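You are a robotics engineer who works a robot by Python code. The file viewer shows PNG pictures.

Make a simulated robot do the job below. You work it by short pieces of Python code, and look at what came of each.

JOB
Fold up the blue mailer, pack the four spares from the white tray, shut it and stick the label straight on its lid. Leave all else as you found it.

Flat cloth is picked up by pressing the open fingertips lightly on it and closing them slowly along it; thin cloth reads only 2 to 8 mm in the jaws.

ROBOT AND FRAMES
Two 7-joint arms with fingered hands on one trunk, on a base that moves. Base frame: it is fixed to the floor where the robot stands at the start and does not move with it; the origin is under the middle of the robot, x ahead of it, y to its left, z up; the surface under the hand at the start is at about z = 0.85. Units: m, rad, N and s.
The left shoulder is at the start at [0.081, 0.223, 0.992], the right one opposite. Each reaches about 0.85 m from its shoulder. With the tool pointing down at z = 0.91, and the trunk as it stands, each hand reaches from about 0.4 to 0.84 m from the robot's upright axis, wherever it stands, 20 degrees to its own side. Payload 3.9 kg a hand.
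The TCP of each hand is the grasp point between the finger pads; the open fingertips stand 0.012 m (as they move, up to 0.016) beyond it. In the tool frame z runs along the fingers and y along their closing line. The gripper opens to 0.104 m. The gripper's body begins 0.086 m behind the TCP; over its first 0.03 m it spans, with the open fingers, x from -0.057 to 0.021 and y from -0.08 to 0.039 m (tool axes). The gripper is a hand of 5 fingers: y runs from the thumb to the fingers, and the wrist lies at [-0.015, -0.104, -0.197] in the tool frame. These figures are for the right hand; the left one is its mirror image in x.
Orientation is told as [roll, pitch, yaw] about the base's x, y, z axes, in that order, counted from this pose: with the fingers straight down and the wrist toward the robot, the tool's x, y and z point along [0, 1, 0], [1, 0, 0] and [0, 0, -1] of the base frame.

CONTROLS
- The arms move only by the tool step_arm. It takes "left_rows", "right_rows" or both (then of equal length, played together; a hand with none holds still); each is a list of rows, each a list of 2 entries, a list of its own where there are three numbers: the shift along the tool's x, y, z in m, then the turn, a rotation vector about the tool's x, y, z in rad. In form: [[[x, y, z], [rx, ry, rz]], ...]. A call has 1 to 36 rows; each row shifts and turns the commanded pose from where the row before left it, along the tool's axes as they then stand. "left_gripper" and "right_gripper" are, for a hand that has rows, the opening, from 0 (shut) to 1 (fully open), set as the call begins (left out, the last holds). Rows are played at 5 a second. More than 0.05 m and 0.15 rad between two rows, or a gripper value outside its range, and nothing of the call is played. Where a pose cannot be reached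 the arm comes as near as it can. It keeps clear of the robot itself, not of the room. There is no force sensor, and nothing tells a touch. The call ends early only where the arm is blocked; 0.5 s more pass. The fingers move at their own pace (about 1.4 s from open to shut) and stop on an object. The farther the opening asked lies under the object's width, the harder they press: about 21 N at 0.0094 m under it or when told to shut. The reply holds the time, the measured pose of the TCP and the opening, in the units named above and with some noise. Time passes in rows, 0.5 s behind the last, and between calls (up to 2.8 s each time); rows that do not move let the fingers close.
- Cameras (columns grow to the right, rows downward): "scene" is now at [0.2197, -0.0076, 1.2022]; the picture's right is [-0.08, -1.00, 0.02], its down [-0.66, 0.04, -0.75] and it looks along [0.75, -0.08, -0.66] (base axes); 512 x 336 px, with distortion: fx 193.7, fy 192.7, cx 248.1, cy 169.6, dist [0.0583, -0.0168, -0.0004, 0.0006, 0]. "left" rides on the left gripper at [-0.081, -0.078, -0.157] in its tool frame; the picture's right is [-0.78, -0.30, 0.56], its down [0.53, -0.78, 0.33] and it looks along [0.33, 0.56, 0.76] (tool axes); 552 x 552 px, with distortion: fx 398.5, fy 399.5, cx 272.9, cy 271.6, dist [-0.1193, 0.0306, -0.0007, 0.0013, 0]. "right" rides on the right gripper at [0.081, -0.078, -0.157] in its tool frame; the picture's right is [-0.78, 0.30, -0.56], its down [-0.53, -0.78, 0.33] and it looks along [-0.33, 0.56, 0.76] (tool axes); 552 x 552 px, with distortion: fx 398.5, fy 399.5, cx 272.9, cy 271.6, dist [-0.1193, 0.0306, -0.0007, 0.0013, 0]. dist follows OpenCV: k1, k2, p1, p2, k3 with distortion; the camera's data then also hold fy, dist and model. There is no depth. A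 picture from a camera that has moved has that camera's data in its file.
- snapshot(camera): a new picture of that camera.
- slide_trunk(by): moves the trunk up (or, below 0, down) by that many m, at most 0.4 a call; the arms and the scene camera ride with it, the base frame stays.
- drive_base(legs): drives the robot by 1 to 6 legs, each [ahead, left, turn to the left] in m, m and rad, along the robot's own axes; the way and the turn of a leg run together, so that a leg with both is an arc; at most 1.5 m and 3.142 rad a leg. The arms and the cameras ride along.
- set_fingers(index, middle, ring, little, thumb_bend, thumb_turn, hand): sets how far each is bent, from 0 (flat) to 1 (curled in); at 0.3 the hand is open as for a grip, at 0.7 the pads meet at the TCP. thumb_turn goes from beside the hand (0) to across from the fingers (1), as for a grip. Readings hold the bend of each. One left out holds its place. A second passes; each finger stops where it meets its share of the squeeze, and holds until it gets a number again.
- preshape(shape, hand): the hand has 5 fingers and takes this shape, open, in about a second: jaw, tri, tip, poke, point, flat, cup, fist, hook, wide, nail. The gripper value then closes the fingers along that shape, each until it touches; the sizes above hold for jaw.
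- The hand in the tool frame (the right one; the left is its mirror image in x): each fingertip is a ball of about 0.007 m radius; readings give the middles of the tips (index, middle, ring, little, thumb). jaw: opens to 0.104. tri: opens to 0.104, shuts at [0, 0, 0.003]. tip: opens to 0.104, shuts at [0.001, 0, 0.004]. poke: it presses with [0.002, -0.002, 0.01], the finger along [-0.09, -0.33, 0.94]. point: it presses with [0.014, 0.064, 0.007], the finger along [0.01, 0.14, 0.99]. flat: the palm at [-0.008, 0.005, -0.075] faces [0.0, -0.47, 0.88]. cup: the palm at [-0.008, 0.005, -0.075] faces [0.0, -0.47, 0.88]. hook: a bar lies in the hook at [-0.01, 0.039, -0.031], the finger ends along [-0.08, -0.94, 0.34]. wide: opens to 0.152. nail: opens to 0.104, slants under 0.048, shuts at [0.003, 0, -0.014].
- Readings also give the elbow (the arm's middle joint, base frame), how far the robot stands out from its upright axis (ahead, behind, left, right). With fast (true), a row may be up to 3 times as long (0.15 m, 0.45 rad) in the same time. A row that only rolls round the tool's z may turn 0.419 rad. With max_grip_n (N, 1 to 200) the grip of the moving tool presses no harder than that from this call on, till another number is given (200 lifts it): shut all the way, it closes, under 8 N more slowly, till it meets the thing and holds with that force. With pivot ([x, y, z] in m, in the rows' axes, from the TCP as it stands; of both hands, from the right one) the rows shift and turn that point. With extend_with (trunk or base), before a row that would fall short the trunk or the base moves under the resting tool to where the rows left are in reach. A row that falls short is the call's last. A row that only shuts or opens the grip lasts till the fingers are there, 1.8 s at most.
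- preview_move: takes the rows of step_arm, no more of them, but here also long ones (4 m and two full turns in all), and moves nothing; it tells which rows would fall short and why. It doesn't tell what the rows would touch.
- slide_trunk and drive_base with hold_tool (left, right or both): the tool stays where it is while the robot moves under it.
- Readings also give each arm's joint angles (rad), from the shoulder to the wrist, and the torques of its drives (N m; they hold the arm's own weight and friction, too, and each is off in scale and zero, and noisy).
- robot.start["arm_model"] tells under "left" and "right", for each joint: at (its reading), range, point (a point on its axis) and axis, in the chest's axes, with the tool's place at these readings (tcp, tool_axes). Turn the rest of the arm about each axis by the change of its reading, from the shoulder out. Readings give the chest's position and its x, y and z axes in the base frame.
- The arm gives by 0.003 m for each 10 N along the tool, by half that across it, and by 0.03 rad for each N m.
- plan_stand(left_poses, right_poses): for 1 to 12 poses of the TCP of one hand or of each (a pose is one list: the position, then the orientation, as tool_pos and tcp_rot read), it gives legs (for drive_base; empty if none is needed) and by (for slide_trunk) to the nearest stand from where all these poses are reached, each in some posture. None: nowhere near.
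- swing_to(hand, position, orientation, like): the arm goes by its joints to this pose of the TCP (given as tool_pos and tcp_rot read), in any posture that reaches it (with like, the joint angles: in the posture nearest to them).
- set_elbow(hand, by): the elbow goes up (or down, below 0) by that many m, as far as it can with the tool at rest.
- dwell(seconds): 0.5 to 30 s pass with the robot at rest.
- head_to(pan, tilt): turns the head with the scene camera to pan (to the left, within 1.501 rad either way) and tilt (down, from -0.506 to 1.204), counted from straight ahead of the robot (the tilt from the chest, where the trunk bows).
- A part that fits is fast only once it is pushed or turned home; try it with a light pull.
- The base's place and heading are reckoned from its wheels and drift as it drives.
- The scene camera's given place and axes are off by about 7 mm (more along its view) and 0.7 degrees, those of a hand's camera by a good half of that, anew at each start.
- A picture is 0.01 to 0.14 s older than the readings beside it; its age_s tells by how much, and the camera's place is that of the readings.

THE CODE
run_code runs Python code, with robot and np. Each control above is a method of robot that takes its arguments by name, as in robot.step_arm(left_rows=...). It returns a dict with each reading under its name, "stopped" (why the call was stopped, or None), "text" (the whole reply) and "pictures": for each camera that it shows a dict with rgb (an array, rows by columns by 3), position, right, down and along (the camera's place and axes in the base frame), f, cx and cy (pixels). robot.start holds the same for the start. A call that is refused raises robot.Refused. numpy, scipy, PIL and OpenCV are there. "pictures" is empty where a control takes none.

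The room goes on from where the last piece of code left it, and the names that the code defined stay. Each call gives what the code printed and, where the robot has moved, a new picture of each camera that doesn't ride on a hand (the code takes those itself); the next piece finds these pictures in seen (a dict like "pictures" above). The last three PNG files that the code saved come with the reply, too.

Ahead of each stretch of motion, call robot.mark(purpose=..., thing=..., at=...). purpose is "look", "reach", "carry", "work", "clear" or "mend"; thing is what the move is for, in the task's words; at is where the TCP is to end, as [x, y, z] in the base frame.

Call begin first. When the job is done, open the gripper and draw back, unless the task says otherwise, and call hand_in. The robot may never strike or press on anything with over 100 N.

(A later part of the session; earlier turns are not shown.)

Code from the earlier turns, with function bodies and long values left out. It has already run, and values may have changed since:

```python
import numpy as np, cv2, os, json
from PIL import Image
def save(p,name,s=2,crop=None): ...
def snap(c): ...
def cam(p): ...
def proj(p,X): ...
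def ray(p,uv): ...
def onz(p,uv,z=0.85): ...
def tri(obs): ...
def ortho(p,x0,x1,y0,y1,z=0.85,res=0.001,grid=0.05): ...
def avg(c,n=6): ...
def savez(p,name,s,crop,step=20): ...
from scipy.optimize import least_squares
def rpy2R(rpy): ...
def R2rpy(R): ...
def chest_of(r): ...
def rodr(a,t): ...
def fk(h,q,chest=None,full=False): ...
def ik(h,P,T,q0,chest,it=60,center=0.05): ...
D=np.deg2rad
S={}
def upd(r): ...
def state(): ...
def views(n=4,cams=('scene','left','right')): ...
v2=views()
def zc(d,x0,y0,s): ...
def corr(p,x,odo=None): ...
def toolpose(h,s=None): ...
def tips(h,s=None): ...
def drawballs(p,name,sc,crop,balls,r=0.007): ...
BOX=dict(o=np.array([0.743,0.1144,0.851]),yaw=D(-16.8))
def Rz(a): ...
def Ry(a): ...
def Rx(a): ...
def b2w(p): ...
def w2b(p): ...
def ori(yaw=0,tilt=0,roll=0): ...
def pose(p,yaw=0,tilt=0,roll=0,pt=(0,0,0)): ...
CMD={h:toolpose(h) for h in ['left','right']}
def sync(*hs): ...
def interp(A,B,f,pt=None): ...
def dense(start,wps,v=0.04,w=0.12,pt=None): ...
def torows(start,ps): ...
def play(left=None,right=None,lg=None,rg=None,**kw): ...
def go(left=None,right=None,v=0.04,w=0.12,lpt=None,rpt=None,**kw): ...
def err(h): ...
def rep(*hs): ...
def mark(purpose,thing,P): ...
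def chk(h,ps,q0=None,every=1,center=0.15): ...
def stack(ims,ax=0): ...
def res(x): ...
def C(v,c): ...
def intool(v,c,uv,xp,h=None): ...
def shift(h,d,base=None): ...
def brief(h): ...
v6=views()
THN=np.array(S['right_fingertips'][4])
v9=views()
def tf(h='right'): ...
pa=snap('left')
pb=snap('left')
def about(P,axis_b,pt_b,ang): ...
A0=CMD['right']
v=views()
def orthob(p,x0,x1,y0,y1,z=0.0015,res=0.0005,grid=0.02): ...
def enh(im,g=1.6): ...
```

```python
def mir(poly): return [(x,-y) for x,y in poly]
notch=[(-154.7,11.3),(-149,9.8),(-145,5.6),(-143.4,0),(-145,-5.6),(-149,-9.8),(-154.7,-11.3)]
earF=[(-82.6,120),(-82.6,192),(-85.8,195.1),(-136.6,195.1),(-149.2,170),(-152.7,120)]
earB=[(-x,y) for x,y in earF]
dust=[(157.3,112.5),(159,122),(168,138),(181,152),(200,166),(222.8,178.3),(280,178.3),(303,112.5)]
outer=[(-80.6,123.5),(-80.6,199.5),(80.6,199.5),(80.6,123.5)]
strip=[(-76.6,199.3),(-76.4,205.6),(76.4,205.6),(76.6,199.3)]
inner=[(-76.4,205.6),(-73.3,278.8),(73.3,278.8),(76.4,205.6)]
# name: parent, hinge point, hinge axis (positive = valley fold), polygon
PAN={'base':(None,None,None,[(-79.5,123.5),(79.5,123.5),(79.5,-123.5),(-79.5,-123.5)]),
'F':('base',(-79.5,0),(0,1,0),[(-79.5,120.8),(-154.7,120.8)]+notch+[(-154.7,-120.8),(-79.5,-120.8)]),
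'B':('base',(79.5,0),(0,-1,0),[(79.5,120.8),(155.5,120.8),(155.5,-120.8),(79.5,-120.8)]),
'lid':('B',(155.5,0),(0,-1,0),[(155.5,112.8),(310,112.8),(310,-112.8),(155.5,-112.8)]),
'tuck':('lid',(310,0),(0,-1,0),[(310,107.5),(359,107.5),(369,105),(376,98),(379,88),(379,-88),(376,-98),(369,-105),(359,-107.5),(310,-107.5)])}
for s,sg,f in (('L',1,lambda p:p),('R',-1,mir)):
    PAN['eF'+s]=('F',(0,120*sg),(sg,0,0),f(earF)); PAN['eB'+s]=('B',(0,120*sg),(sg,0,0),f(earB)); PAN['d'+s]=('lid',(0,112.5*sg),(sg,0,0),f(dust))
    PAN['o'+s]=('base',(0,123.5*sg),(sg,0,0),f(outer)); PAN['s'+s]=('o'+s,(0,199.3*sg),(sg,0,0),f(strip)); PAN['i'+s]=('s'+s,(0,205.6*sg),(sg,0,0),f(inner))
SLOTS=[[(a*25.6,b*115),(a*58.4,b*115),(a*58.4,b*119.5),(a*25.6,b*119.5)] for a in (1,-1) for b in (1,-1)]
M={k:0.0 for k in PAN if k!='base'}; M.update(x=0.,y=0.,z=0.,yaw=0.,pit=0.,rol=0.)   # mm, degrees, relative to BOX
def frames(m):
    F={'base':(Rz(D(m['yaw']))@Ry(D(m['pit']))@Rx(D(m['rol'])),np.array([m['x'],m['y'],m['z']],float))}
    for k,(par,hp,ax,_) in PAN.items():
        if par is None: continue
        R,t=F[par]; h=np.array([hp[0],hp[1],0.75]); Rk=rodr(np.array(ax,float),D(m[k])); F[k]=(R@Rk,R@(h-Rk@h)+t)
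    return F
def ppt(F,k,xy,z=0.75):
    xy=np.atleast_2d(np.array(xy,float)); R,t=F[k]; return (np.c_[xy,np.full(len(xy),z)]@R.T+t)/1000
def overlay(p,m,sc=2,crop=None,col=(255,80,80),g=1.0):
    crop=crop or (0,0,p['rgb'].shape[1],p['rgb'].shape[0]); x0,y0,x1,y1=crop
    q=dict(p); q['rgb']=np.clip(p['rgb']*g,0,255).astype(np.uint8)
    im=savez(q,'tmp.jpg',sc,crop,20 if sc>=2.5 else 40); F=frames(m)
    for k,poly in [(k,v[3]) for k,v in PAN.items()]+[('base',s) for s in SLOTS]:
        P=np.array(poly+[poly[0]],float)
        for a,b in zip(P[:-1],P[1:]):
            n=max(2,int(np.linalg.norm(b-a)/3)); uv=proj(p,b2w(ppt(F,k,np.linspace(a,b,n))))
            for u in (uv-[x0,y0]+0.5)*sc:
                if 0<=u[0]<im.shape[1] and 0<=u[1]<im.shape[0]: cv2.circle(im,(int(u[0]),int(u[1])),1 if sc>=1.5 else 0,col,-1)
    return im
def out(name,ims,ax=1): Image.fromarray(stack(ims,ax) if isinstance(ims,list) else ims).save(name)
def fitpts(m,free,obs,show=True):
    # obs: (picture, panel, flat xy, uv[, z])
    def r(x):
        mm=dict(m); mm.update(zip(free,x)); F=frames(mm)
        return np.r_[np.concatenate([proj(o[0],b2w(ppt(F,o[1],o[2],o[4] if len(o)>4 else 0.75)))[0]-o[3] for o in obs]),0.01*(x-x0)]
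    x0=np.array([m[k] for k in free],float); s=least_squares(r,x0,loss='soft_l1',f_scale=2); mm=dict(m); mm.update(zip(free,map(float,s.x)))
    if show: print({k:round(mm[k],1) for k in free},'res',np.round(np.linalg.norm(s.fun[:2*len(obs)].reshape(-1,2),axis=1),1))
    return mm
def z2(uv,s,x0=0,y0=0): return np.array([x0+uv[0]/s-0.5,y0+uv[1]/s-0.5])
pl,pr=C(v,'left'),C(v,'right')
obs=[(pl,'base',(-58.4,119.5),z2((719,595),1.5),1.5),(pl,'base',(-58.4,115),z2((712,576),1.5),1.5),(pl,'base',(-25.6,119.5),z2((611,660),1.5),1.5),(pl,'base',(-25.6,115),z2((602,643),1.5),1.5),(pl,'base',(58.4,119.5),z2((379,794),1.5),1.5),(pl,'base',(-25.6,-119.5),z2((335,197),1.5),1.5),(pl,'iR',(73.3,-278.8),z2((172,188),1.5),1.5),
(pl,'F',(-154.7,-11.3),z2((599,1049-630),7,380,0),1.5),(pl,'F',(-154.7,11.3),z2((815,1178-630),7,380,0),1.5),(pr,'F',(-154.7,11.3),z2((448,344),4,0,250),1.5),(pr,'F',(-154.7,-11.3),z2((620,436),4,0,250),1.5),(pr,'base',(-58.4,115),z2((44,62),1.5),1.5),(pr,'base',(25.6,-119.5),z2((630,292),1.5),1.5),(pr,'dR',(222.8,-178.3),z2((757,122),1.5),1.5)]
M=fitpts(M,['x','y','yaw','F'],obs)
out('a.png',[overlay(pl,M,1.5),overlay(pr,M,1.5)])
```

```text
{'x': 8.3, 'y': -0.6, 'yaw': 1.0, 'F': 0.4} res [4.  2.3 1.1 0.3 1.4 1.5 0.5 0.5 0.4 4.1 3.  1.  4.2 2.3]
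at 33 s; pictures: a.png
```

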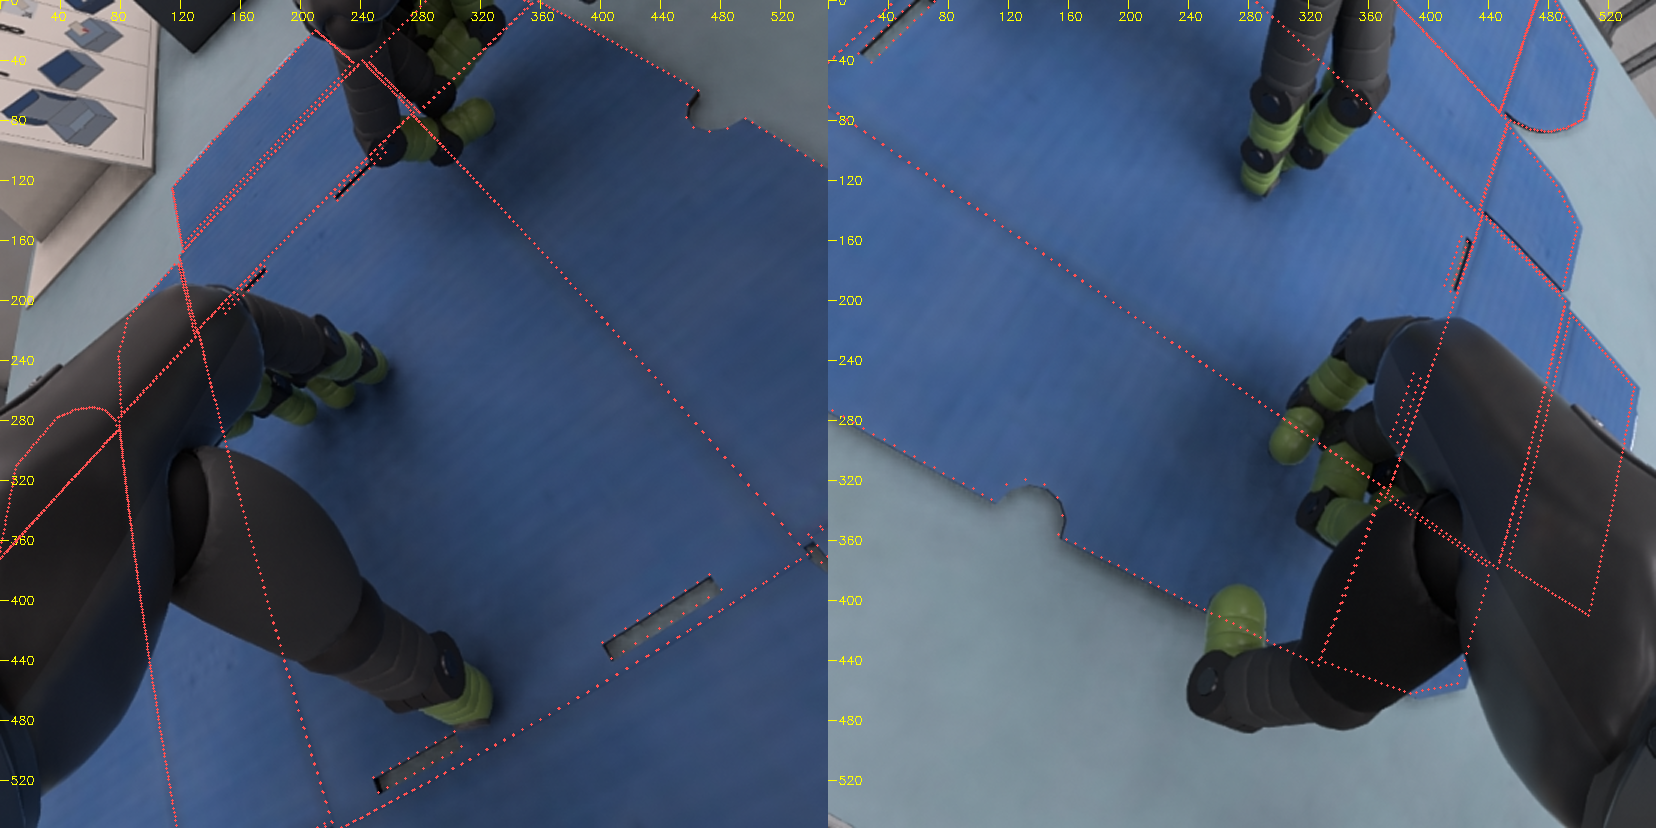

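```python
def reg(a,b,box,m=14):
    x0,y0,x1,y1=box; f=lambda p: cv2.GaussianBlur(p['rgb'][...,0].astype(np.float32),(0,0),0.8)
    A=f(a);B=np.pad(f(b),m,mode='edge'); r=cv2.matchTemplate(B[y0:y1+2*m,x0:x1+2*m],A[y0:y1,x0:x1],cv2.TM_CCOEFF_NORMED)
    r=cv2.resize(r,None,fx=10,fy=10,interpolation=cv2.INTER_CUBIC); j,i=np.unravel_index(r.argmax(),r.shape); return np.array([(i+0.5)/10-0.5-m,(j+0.5)/10-0.5-m])
boxes={'notch':(450,50,515,100),'slotLF':(395,375,495,450),'slotLB':(240,500,290,540),'slotRF':(215,112,245,140),'iBR':(105,110,135,140)}
pts={'notch':('F',(-150,0)),'slotLF':('base',(-42,117)),'slotLB':('base',(55,117)),'slotRF':('base',(-30,-117)),'iBR':('iR',(73,-279))}
for name,ref in (('pa',pa),('v9',v9['left']),('v6',v6['left'])):
    d={k:reg(ref,v['left'],b) for k,b in boxes.items()}
    J=[]
    for par in ['x','y','yaw','F']:
        mm=dict(M); mm[par]+=1
        J.append(np.concatenate([proj(pl,b2w(ppt(frames(mm),*pts[k])))[0]-proj(pl,b2w(ppt(frames(M),*pts[k])))[0] for k in boxes]))
    J=np.array(J).T; b=np.concatenate(list(d.values())); s=np.linalg.lstsq(J,b,rcond=None)[0]; print(name,np.round(b,1),np.round(s,2),np.round(J@s-b,1))
```

```text
pa [-2.6 -2.8 -1.6 -3.2 -1.2 -2.2 -1.6 -0.6 -0.8  0.2] [ 0.22 -1.18  0.14  0.94] [-0.4  0.1 -0.2  0.1  0.5 -0.2  0.6  0.2  0.1 -0.1]
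v9 [-9.4 -1.1 -6.8 -4.4 -4.2 -2.4 -5.4  1.6 -3.6  2.8] [ 2.61 -2.24  0.57  0.78] [-0.3  0.1 -0.5  0.2  0.7 -0.2  0.7  0.2  0.3  0.2]
v6 [-14.4   4.1 -13.    3.4  -8.6   6.1  -9.4   8.6  -5.6  10.4] [ 7.02 -0.2   0.99  1.56] [-1.7  0.5  0.4  1.1  1.3 -0.5  0.4 -0.5 -1.1 -2.1]
at 33 s; pictures: none, as the robot has not moved
```

```python
mark('mend','front wall of the blue mailer',pose([-0.142,-0.06,0.0048],0,9,pt=THN))
go(right=[pose([-0.156,-0.06,0.016],0,9,pt=THN)+(0.012,),pose([-0.154,-0.06,0.0048],0,9,pt=THN)+(0.006,),pose([-0.145,-0.06,0.0048],0,9,pt=THN)+(0.003,)],rpt=THN); brief('right'); tf()
pa=snap('left')
go(right=[pose([-0.141,-0.06,0.0048],0,9,pt=THN)],v=0.002); brief('right'); tf()
pb=snap('left')
out('a.png',[savez(p,'tmp.jpg',7,(380,0,530,90),10) for p in (pa,pb)],0)
savez(snap('right'),'b.png',2.5,(0,200,370,480),20);
```

```text
right err [-3.9  0.2  4.1] [0.11 0.52 0.08] tipz [15.4 43.4 49.9 57.1  7. ] tq [11.52, 0.4, 6.06, -0.82, -1.2, 0.21, -0.36]
   f [0.0007, -0.0304, -0.0145] [0.0008, 0.0302, -0.014] th [-150.9  -60.6    7. ]
right err [-5.3  0.3  4.5] [0.11 0.58 0.25] tipz [15.8 43.8 50.3 57.5  6.9] tq [12.38, 1.8, 5.84, -3.02, -2.02, 0.52, -0.29]
   f [0.001, -0.0318, -0.0142] [0.0008, 0.0302, -0.014] th [-149.6  -60.2    6.9]
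at 36 s; pictures: scene, a.png, b.png
```

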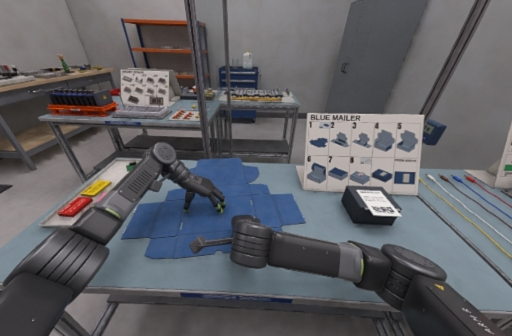

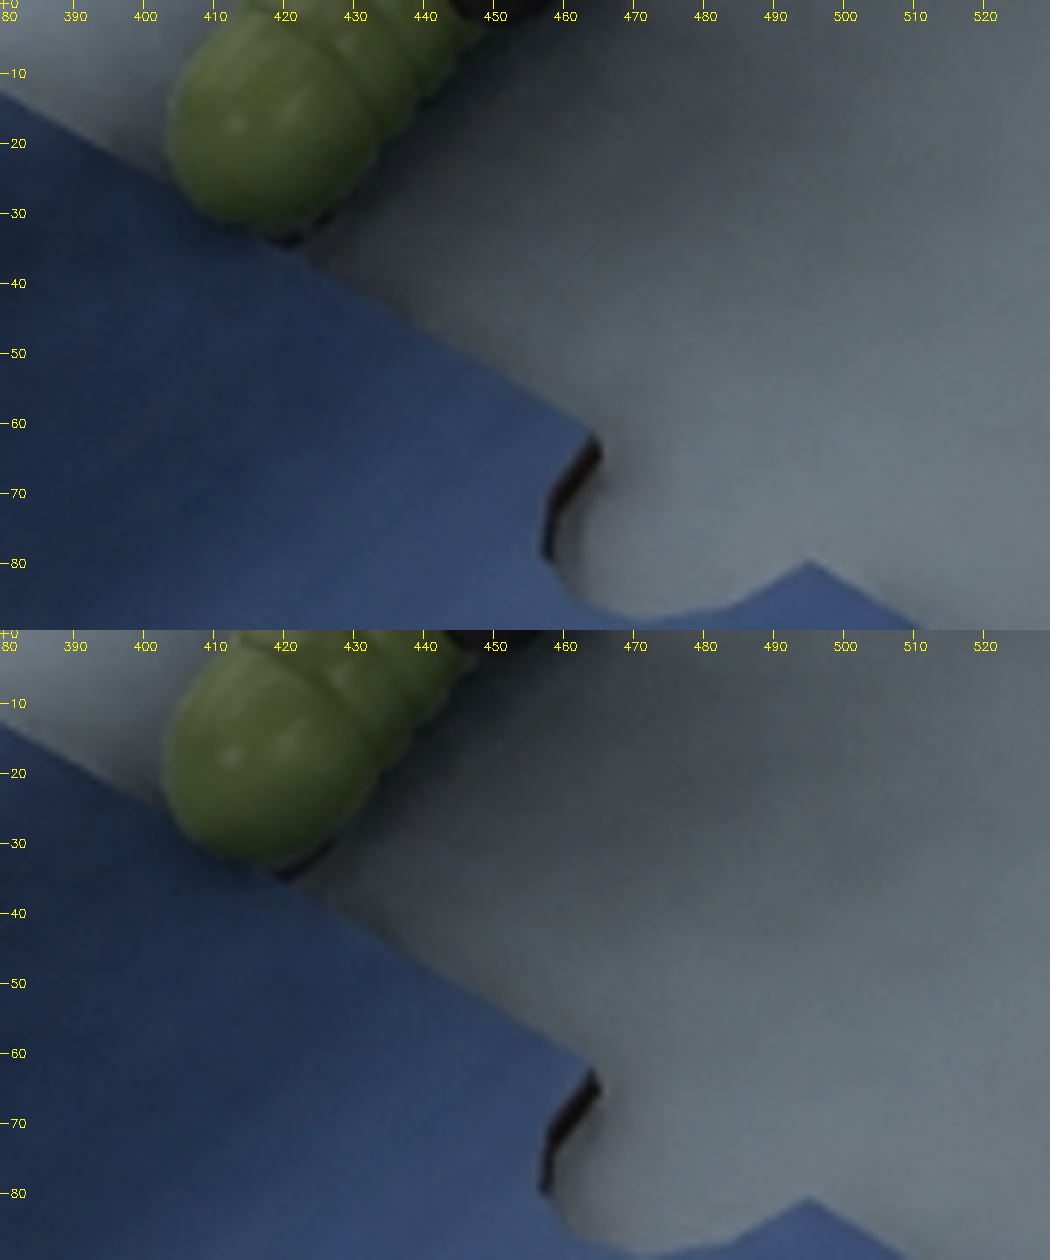

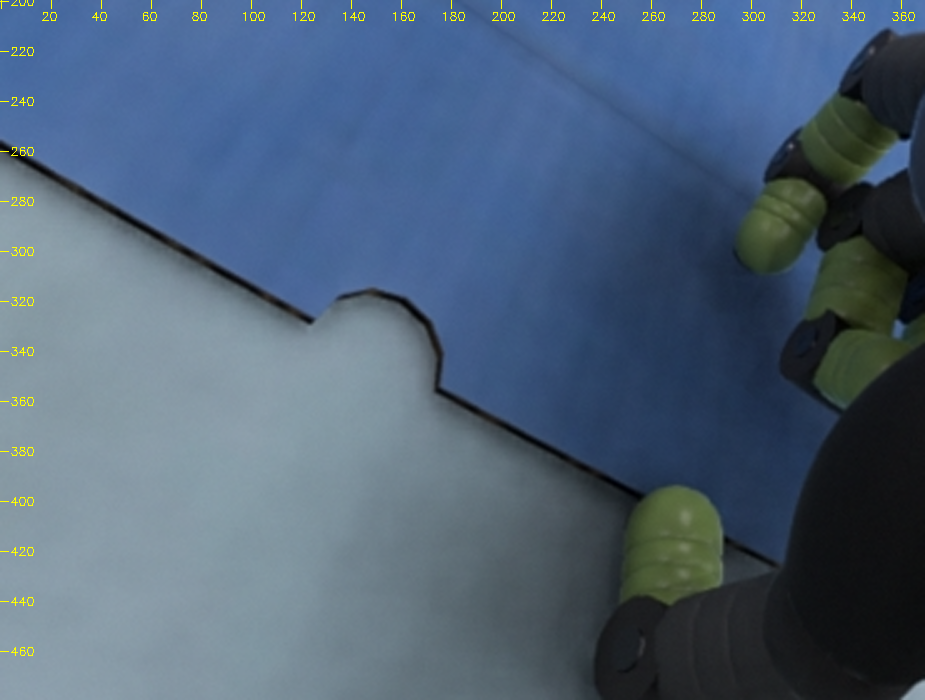

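```python
go([shift('left',[0,0,-0.002])],[pose([-0.1415,-0.06,0.008],0,9,pt=THN),pose([-0.141,-0.06,0.014],0,9,pt=THN)],v=0.003); brief('right'); tf(); brief('left')
pa=snap('left')
print(reg(pb,pa,(450,50,515,100)),reg(pb,pa,(395,375,495,450)))
out('a.png',[savez(p,'tmp.jpg',7,(380,0,530,90),10) for p in (pb,pa)],0)
savez(snap('right'),'b.png',2.5,(0,200,370,480),20);
```

```text
right err [-2.2  1.5 -2. ] [0.06 0.41 0.19] tipz [18.6 46.5 53.  60.2 10.6] tq [15.13, -0.48, 7.26, -0.94, -2.15, 0.53, -0.4]
   f [0.0013, -0.029, -0.0149] [0.0008, 0.0302, -0.014] th [-143.9  -58.7   10.6]
left err [-0.5 -1.3  6.1] [-1.07 -0.37  0.24] tipz [ 9.4 10.2 13.1 31.8  9.2] tq [10.3, 0.3, 0.12, 2.27, -0.99, -0.28, -0.01]
[-7.35 -2.75] [-2.55  2.25]
at 37 s; pictures: scene, a.png, b.png
```

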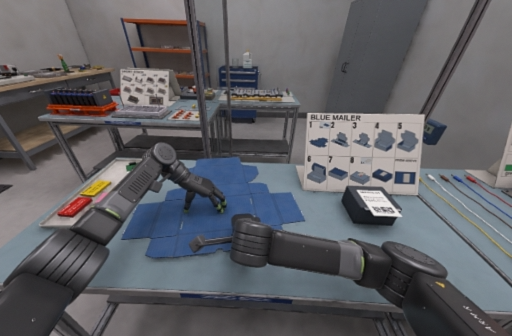

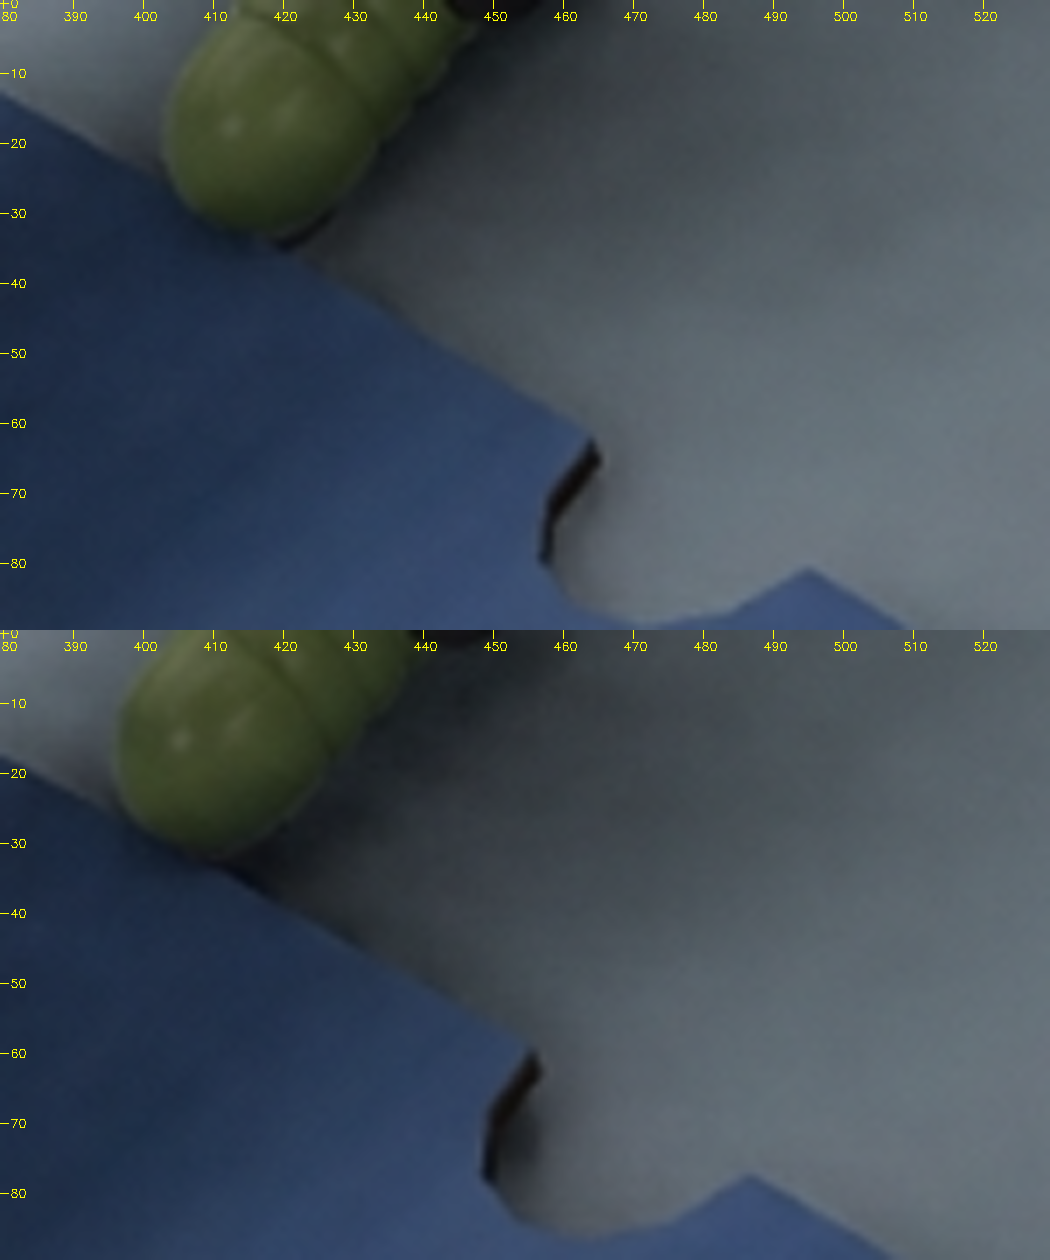

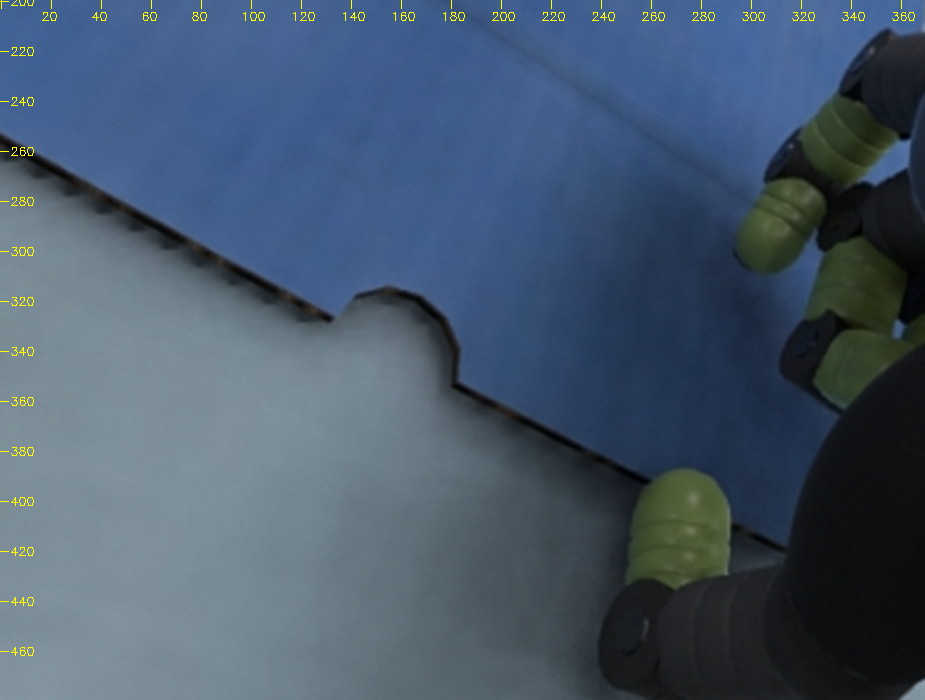

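```python
def force(h,tq0,pt,tq=None):
    P,T,pts,axs=fk(h,S[h+'_joint angles'],chest_of(S),True); p=P+T@np.array(pt)
    J=np.cross(axs,p-pts); w=np.array([1,1,1,1,3,4,4.])
    d=np.array(S[h+'_joint torques'] if tq is None else tq)-tq0
    return np.round(np.linalg.lstsq(J*w[:,None],d*w,rcond=None)[0]@Rz(BOX['yaw']),1)
tq0=np.array([13.1,-0.9,6.8,1.0,-1.03,0.16,-0.44])
print('force on card',force('right',tq0,THN),force('right',tq0,THN,[12.38,1.8,5.84,-3.02,-2.02,0.52,-0.29]))
go(right=[pose([-0.1385,-0.06,0.020],0,9,pt=THN)],v=0.002); brief('right'); tf(); print(force('right',tq0,THN))
pb=snap('left')
print(reg(pa,pb,(441,47,506,97)),reg(pa,pb,(395,375,495,450)))
out('a.png',[savez(p,'tmp.jpg',7,(380,0,530,90),10) for p in (pa,pb)],0)
savez(snap('right'),'b.png',2.5,(0,200,370,480),20);
```

```text
force on card [ 7.2  1.1 -0.5] [12.2  1.6 -9.1]
right err [-0.1  0.2  0.6] [ 0.    0.23 -0.11] tipz [27.2 55.  61.5 68.8 21.8] tq [14.11, -1.43, 7.2, 1.41, -0.94, 0.16, -0.38]
   f [0.0013, -0.0277, -0.0174] [0.0008, 0.0302, -0.014] th [-138.5  -59.8   21.8]
[-1.5 -0.1  2.4]
[1.65 5.65] [2.45 2.15]
at 39 s; pictures: scene, a.png, b.png
```

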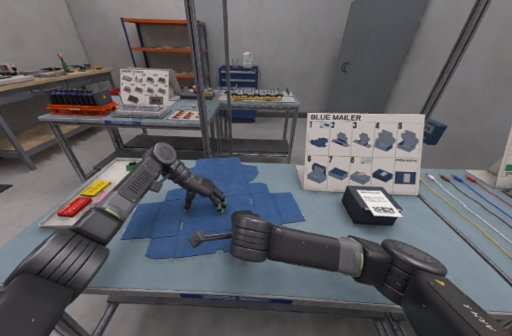

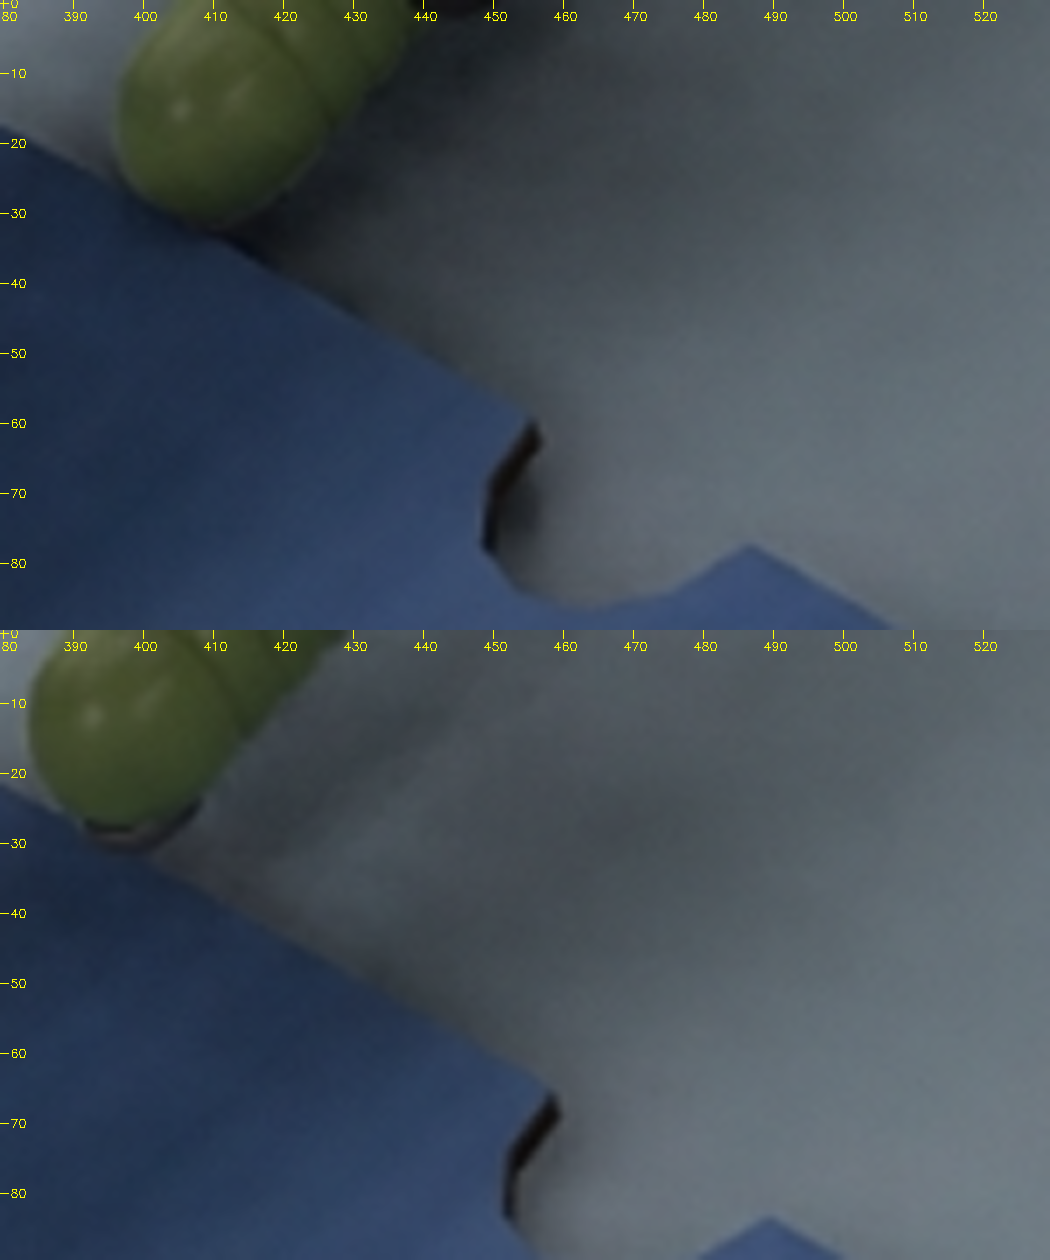

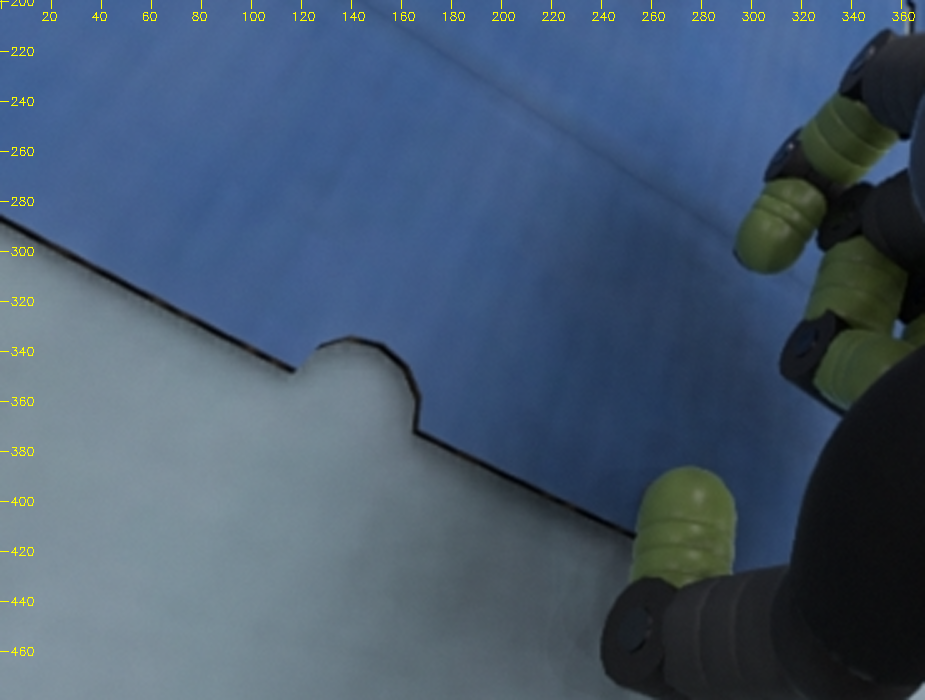

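```python
v=views()
def edgeline(p,a,b,n=12,w=6):
    a=np.array(a,float);b=np.array(b,float); d=(b-a)/np.linalg.norm(b-a); nn=np.array([-d[1],d[0]]); im=p['rgb'].astype(np.float32); o=[]
    for f in np.linspace(0,1,n):
        s=np.arange(-w,w,0.25); uv=(a+(b-a)*f+np.outer(s,nn)).astype(np.float32)
        c=cv2.remap(im,uv[None,:,0],uv[None,:,1],cv2.INTER_CUBIC)[0]; g=np.convolve(np.abs(np.gradient(c[:,2]-c[:,0])),np.ones(5),'same'); o.append(uv[g.argmax()])
    return np.array(o)
for p,a,b in [(C(v2,'left'),(205,541),(545,477)),(C(v2,'scene'),(20,284),(490,312)),(C(v2,'right'),(60,15),(100,48)),(C(v2,'right'),(240,172),(295,226)),(C(v2,'left'),(250,127),(345,62))]:
    X=w2b(onz(p,edgeline(p,a,b),BOX['o'][2])); k=np.polyfit(X[:,1],X[:,0],1); print(np.round(k,4),np.rad2deg(np.arctan(k[0])),X[[0,-1],1],np.std(X[:,0]-np.polyval(k,X[:,1])))
out('a.png',orthob(C(v2,'scene'),-0.4,0.5,-0.75,0.75,z=0,res=0.001,grid=0.05))
```

```text
[ 0.1505 -0.2399] 8.558657821540928 [0.57609611 0.19601554] 0.0002418859377157583
[ 0.1503 -0.2421] 8.547927964463623 [ 0.44651438 -0.58594391] 0.002741479409021798
[0.1386 0.3611] 7.888371869659552 [0.19662284 0.12766489] 0.0004876027802982156
[0.154  0.3605] 8.756092908419543 [-0.1336688  -0.25138124] 0.000355965571046526
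[0.1537 0.3575] 8.736702194441072 [0.29784801 0.11283501] 0.0007629072727015244
at 39 s; pictures: a.png
```

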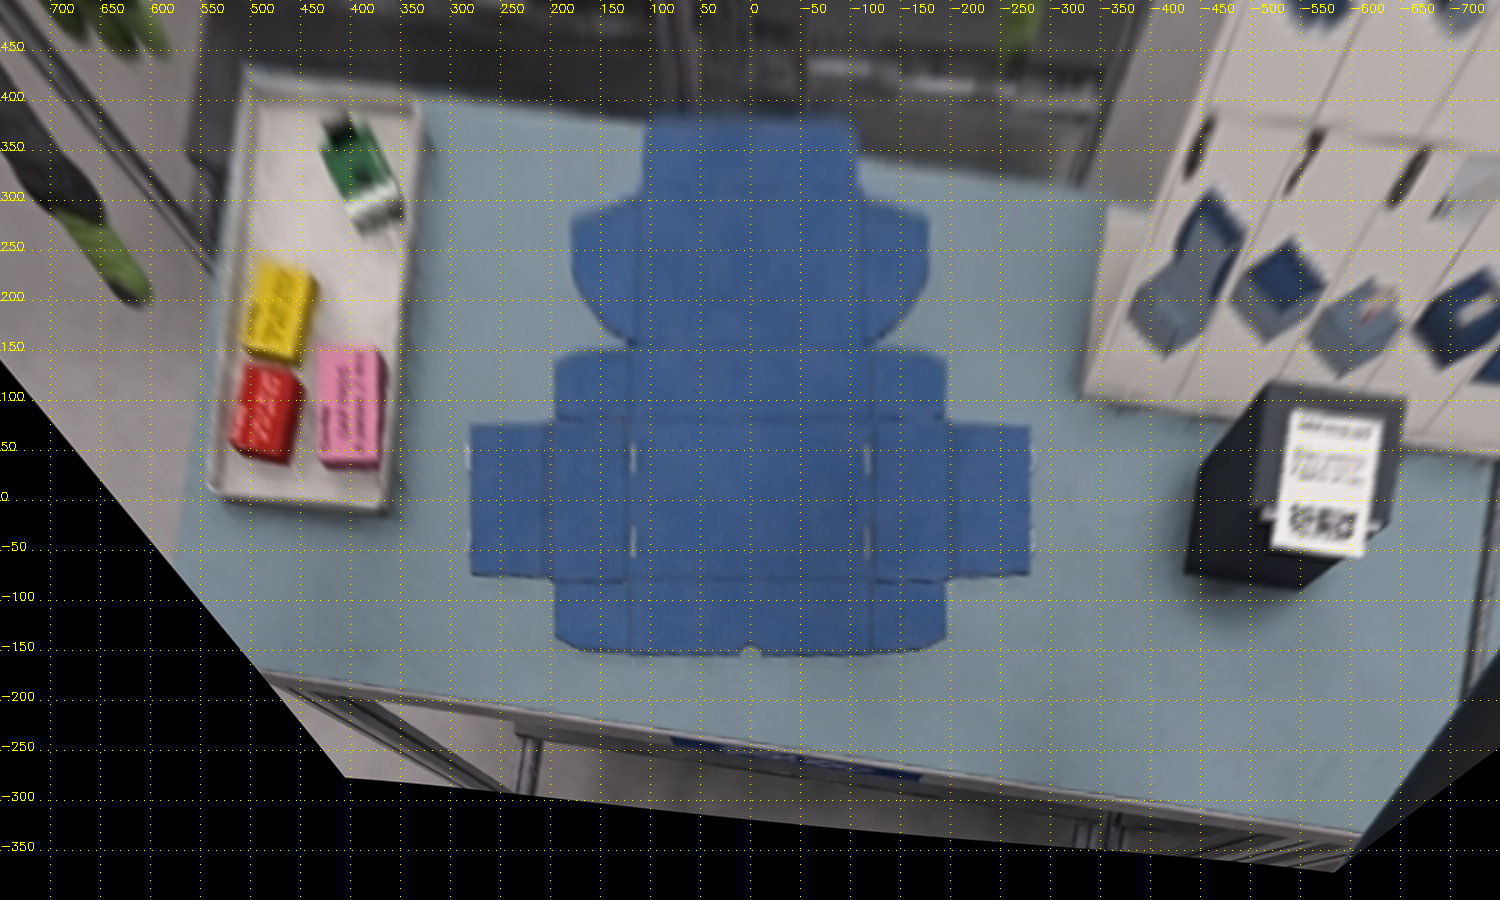

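```python
def leg_to(xy,head):
    x,y,h=S['robot x, y, heading']; th=head-h
    d=Rz(-(h+th/2))[:2,:2]@(np.array(xy[:2])-[x,y]); k=(th/2)/np.sin(th/2) if abs(th)>1e-6 else 1
    return [float(d[0]*k),float(d[1]*k),float(th)]
def drive(xy,head,**kw):
    a=np.array(S['robot x, y, heading']); leg=leg_to(xy,head); print('leg',np.round(leg,3))
    r=upd(robot.drive_base(legs=[leg],**kw)); b=np.array(S['robot x, y, heading']); Z=Rz(b[2]-a[2])
    for h in CMD:
        if kw.get('hold_tool') in (h,'both'): continue
        CMD[h]=(Z@(CMD[h][0]-[a[0],a[1],0])+[b[0],b[1],0],Z@CMD[h][1])
    return a,b
BOX0=dict(BOX); TYAW=D(-25.4); TEDGE=b2w([-0.240,0,0])
mark('carry','blue mailer',b2w([-0.06,0.08,0.01]))
a,b=drive(b2w([-0.686,0.079,0]),TYAW); print(a,b); brief('left'); brief('right')
Z=Rz(b[2]-a[2]); BOX['o']=Z@(b2w([0.012,0,0])-[a[0],a[1],0])+[b[0],b[1],0]; BOX['yaw']+=b[2]-a[2]+D(1.3)
M.update(x=0,y=0,yaw=0,F=0)
v=views(); out('a.png',[overlay(C(v,'left'),M,1.5),overlay(C(v,'right'),M,1.5)]); out('b.png',overlay(C(v,'scene'),M,3))
```

```text
leg [-0.09   0.112 -0.144]
[ 0.1511  0.2551 -0.299 ] [ 0.1055  0.3968 -0.445 ]
left err [ 1.8 -0.9  7.1] [-1.29 -0.23  0.24] tipz [10.6  9.3 14.3 33.   9.4] tq [9.64, -1.72, -0.25, 2.78, -0.65, -0.04, 0.02]
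right err [ 1.6 -3.2  0.8] [-0.34  0.05  0.01] tipz [27.5 55.2 61.8 69.2 19.7] tq [13.96, -0.67, 6.57, 1.13, -1.02, 0.18, -0.39]
at 41 s; pictures: scene, a.png, b.png
```

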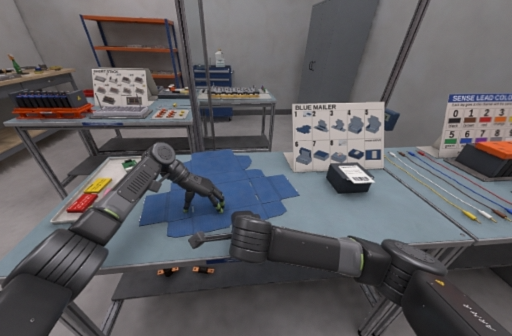

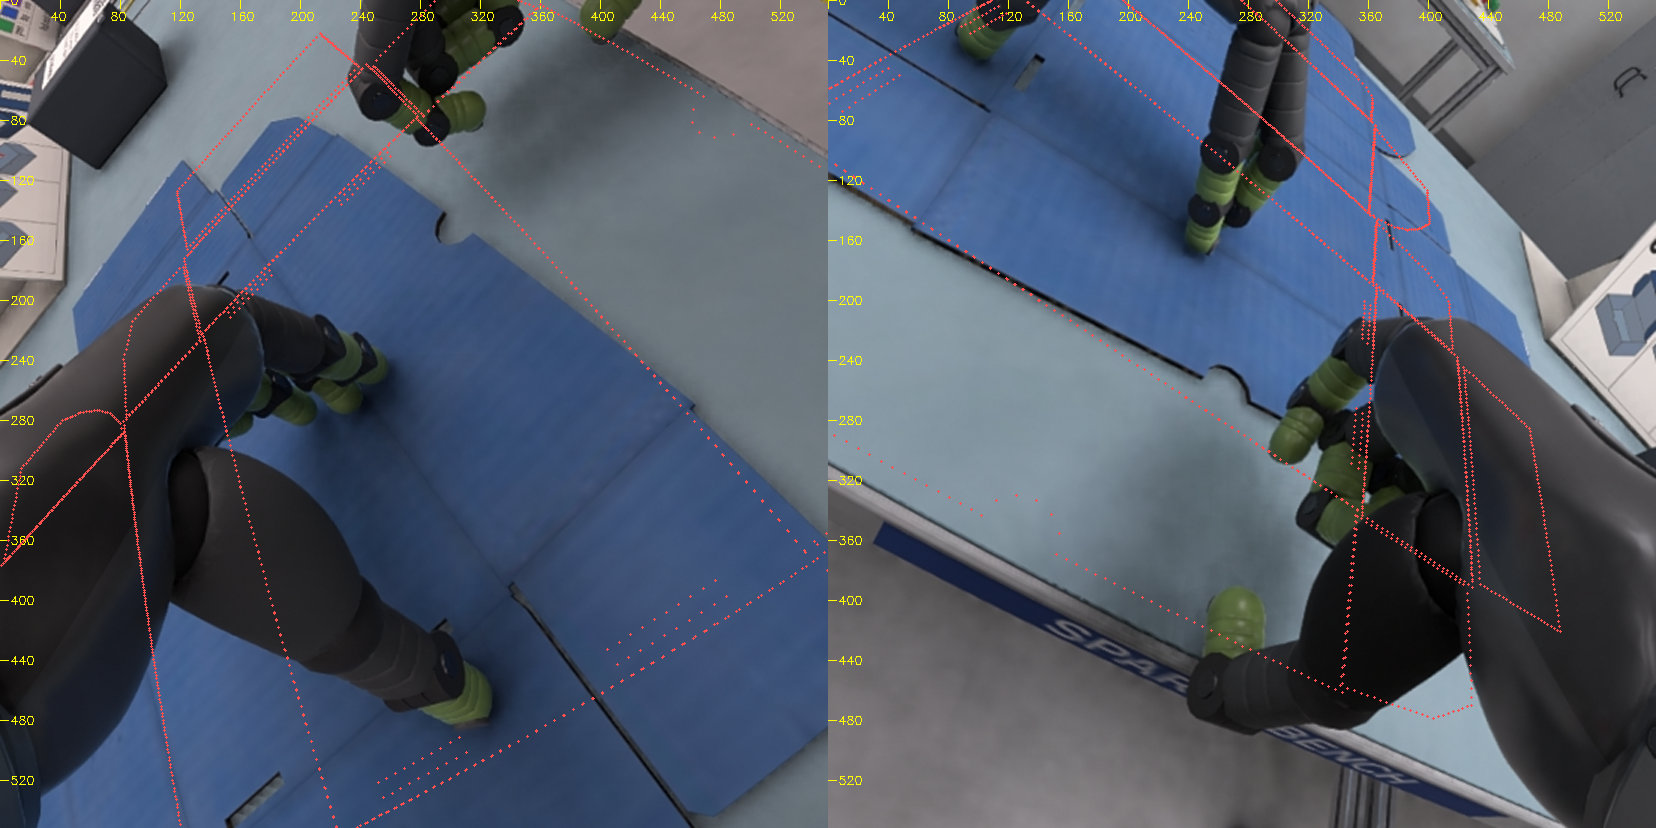

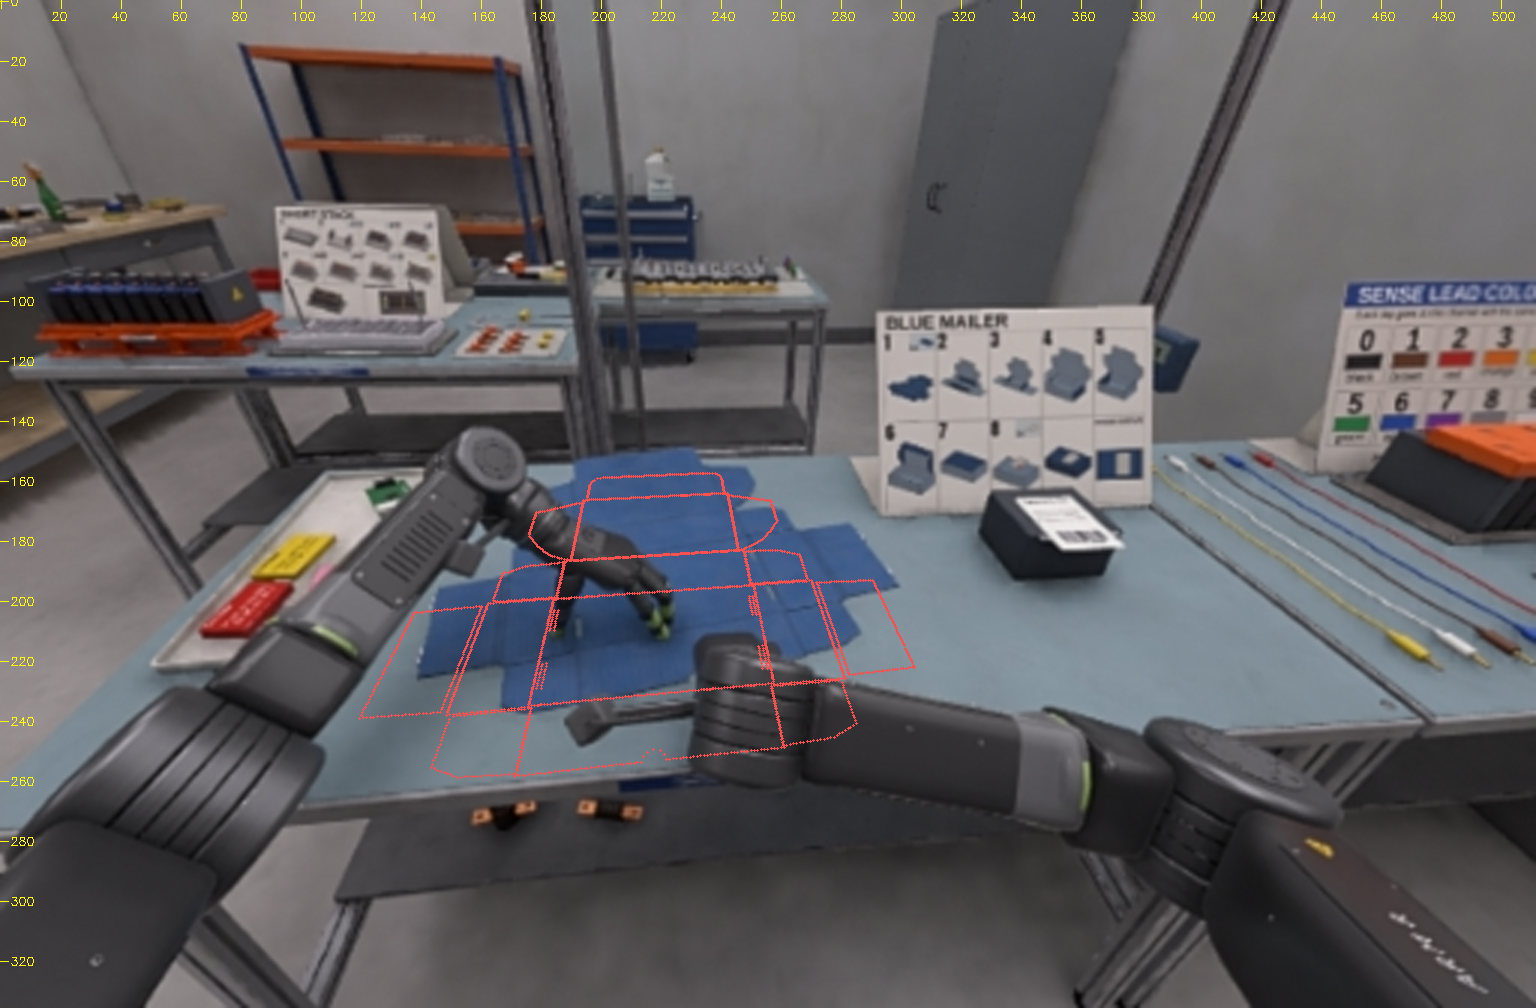

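```python
pl,pr,ps=C(v,'left'),C(v,'right'),C(v,'scene')
def zr(uv): return z2((uv[0]-828,uv[1]),1.5)
obs=[(pl,'F',(-154.7,-11.3),z2((445,211),1.5),1.5),(pl,'F',(-154.7,11.3),z2((474,234),1.5),1.5),(pl,'F',(-154.7,120.8),z2((695,406),1.5),1.5),(pl,'iR',(-73.3,-278.8),z2((183,160),1.5),1.5),(pl,'iR',(73.3,-278.8),z2((73,308),1.5),1.5),(pl,'base',(25.6,115),z2((277,773),1.5),1.5),(pl,'eFL',(-85.8,195.1),z2((718,815),1.5),1.5),
(pr,'F',(-154.7,11.3),zr((1204,378)),1.5),(pr,'F',(-154.7,-11.3),zr((1248,402)),1.5),(pr,'F',(-154.7,120.8),zr((912,229)),1.5),(pr,'dR',(222.8,-178.3),zr((1415,151)),1.5),(pr,'eBR',(136.6,-195.1),zr((1446,219)),1.5)]
M.update(x=80,y=-30,yaw=8)
M=fitpts(M,['x','y','yaw'],obs)
def absorb():
    global M
    BOX['o']=b2w([M['x']/1000,M['y']/1000,0]); BOX['yaw']+=D(M['yaw']); M.update(x=0.,y=0.,yaw=0.)
absorb(); print(BOX,np.rad2deg(BOX['yaw']),(BOX['o']-BOX0['o'])@Rz(BOX0['yaw']))
for p,a,b in [(pl,(375,0),(550,108)),(pr,(5,313),(240,447)),(ps,(110,262),(200,257))]:
    X=w2b(onz(p,edgeline(p,a,b),BOX['o'][2])); k=np.polyfit(X[:,1],X[:,0],1); print(np.round(k,4),np.rad2deg(np.arctan(k[0])),X[[0,-1],1],np.std(X[:,0]-np.polyval(k,X[:,1])))
print('robot in box',w2b(np.r_[S['robot x, y, heading'][:2],0.85])); rep()
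out('a.png',[overlay(pl,M,1.5),overlay(pr,M,1.5)])
```

```text
{'x': 88.5, 'y': -21.3, 'yaw': 9.0} res [0.8 1.8 3.4 0.4 0.4 3.4 4.9 3.1 2.  2.9 0.7 4.6]
{'o': array([0.75284195, 0.11395424, 0.8508    ]), 'yaw': np.float64(-0.2595437388741191)} -14.87076083653254 [0.01160443 0.00012328 0.        ]
[ 0.1682 -0.2507] 9.549748605963783 [-0.04988522  0.09828416] 0.0012714221325172018
[ 0.2416 -0.2603] 13.583078687141874 [0.10672027 0.002062  ] 0.001553639018221235
[ 0.1881 -0.2569] 10.653750944640013 [0.32307182 0.10564787] 0.0006199515894866985
robot in box [-0.69825006  0.10723888 -0.0008    ]
left err [ 1.8 -1.   7.1] [-1.3  -0.18  0.24] tcp [-70.3  82.7  12.6] w 0.1023 bend [0.3, 0.33, 0.3, 0.3, 0.3, 0.97]
   tips [[-91.2, 28.0, 10.6], [-76.2, 27.1, 9.3], [-58.5, 17.0, 14.3], [-43.7, 17.0, 33.0], [-54.4, 139.2, 9.4]]
   q [1.361, 0.211, -0.794, 0.721, 1.471, -1.569, -1.281] tq [9.64, -1.72, -0.25, 2.78, -0.65, -0.04, 0.02]
right err [ 1.5 -3.3  0.8] [-0.33  0.07  0.01] tcp [-211.9   -7.1    9. ] w 0.0438 bend [0.62, 0.93, 0.95, 0.96, 0.4, 1.0]
   tips [[-184.6, -11.1, 27.5], [-224.0, -13.5, 55.2], [-231.9, -28.6, 61.8], [-235.0, -40.5, 69.2], [-243.2, 0.0, 19.7]]
   q [1.199, 0.379, -1.272, 1.986, 0.393, -1.698, 1.318] tq [13.96, -0.67, 6.57, 1.13, -1.02, 0.18, -0.39]
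at 41 s; pictures: a.png
```

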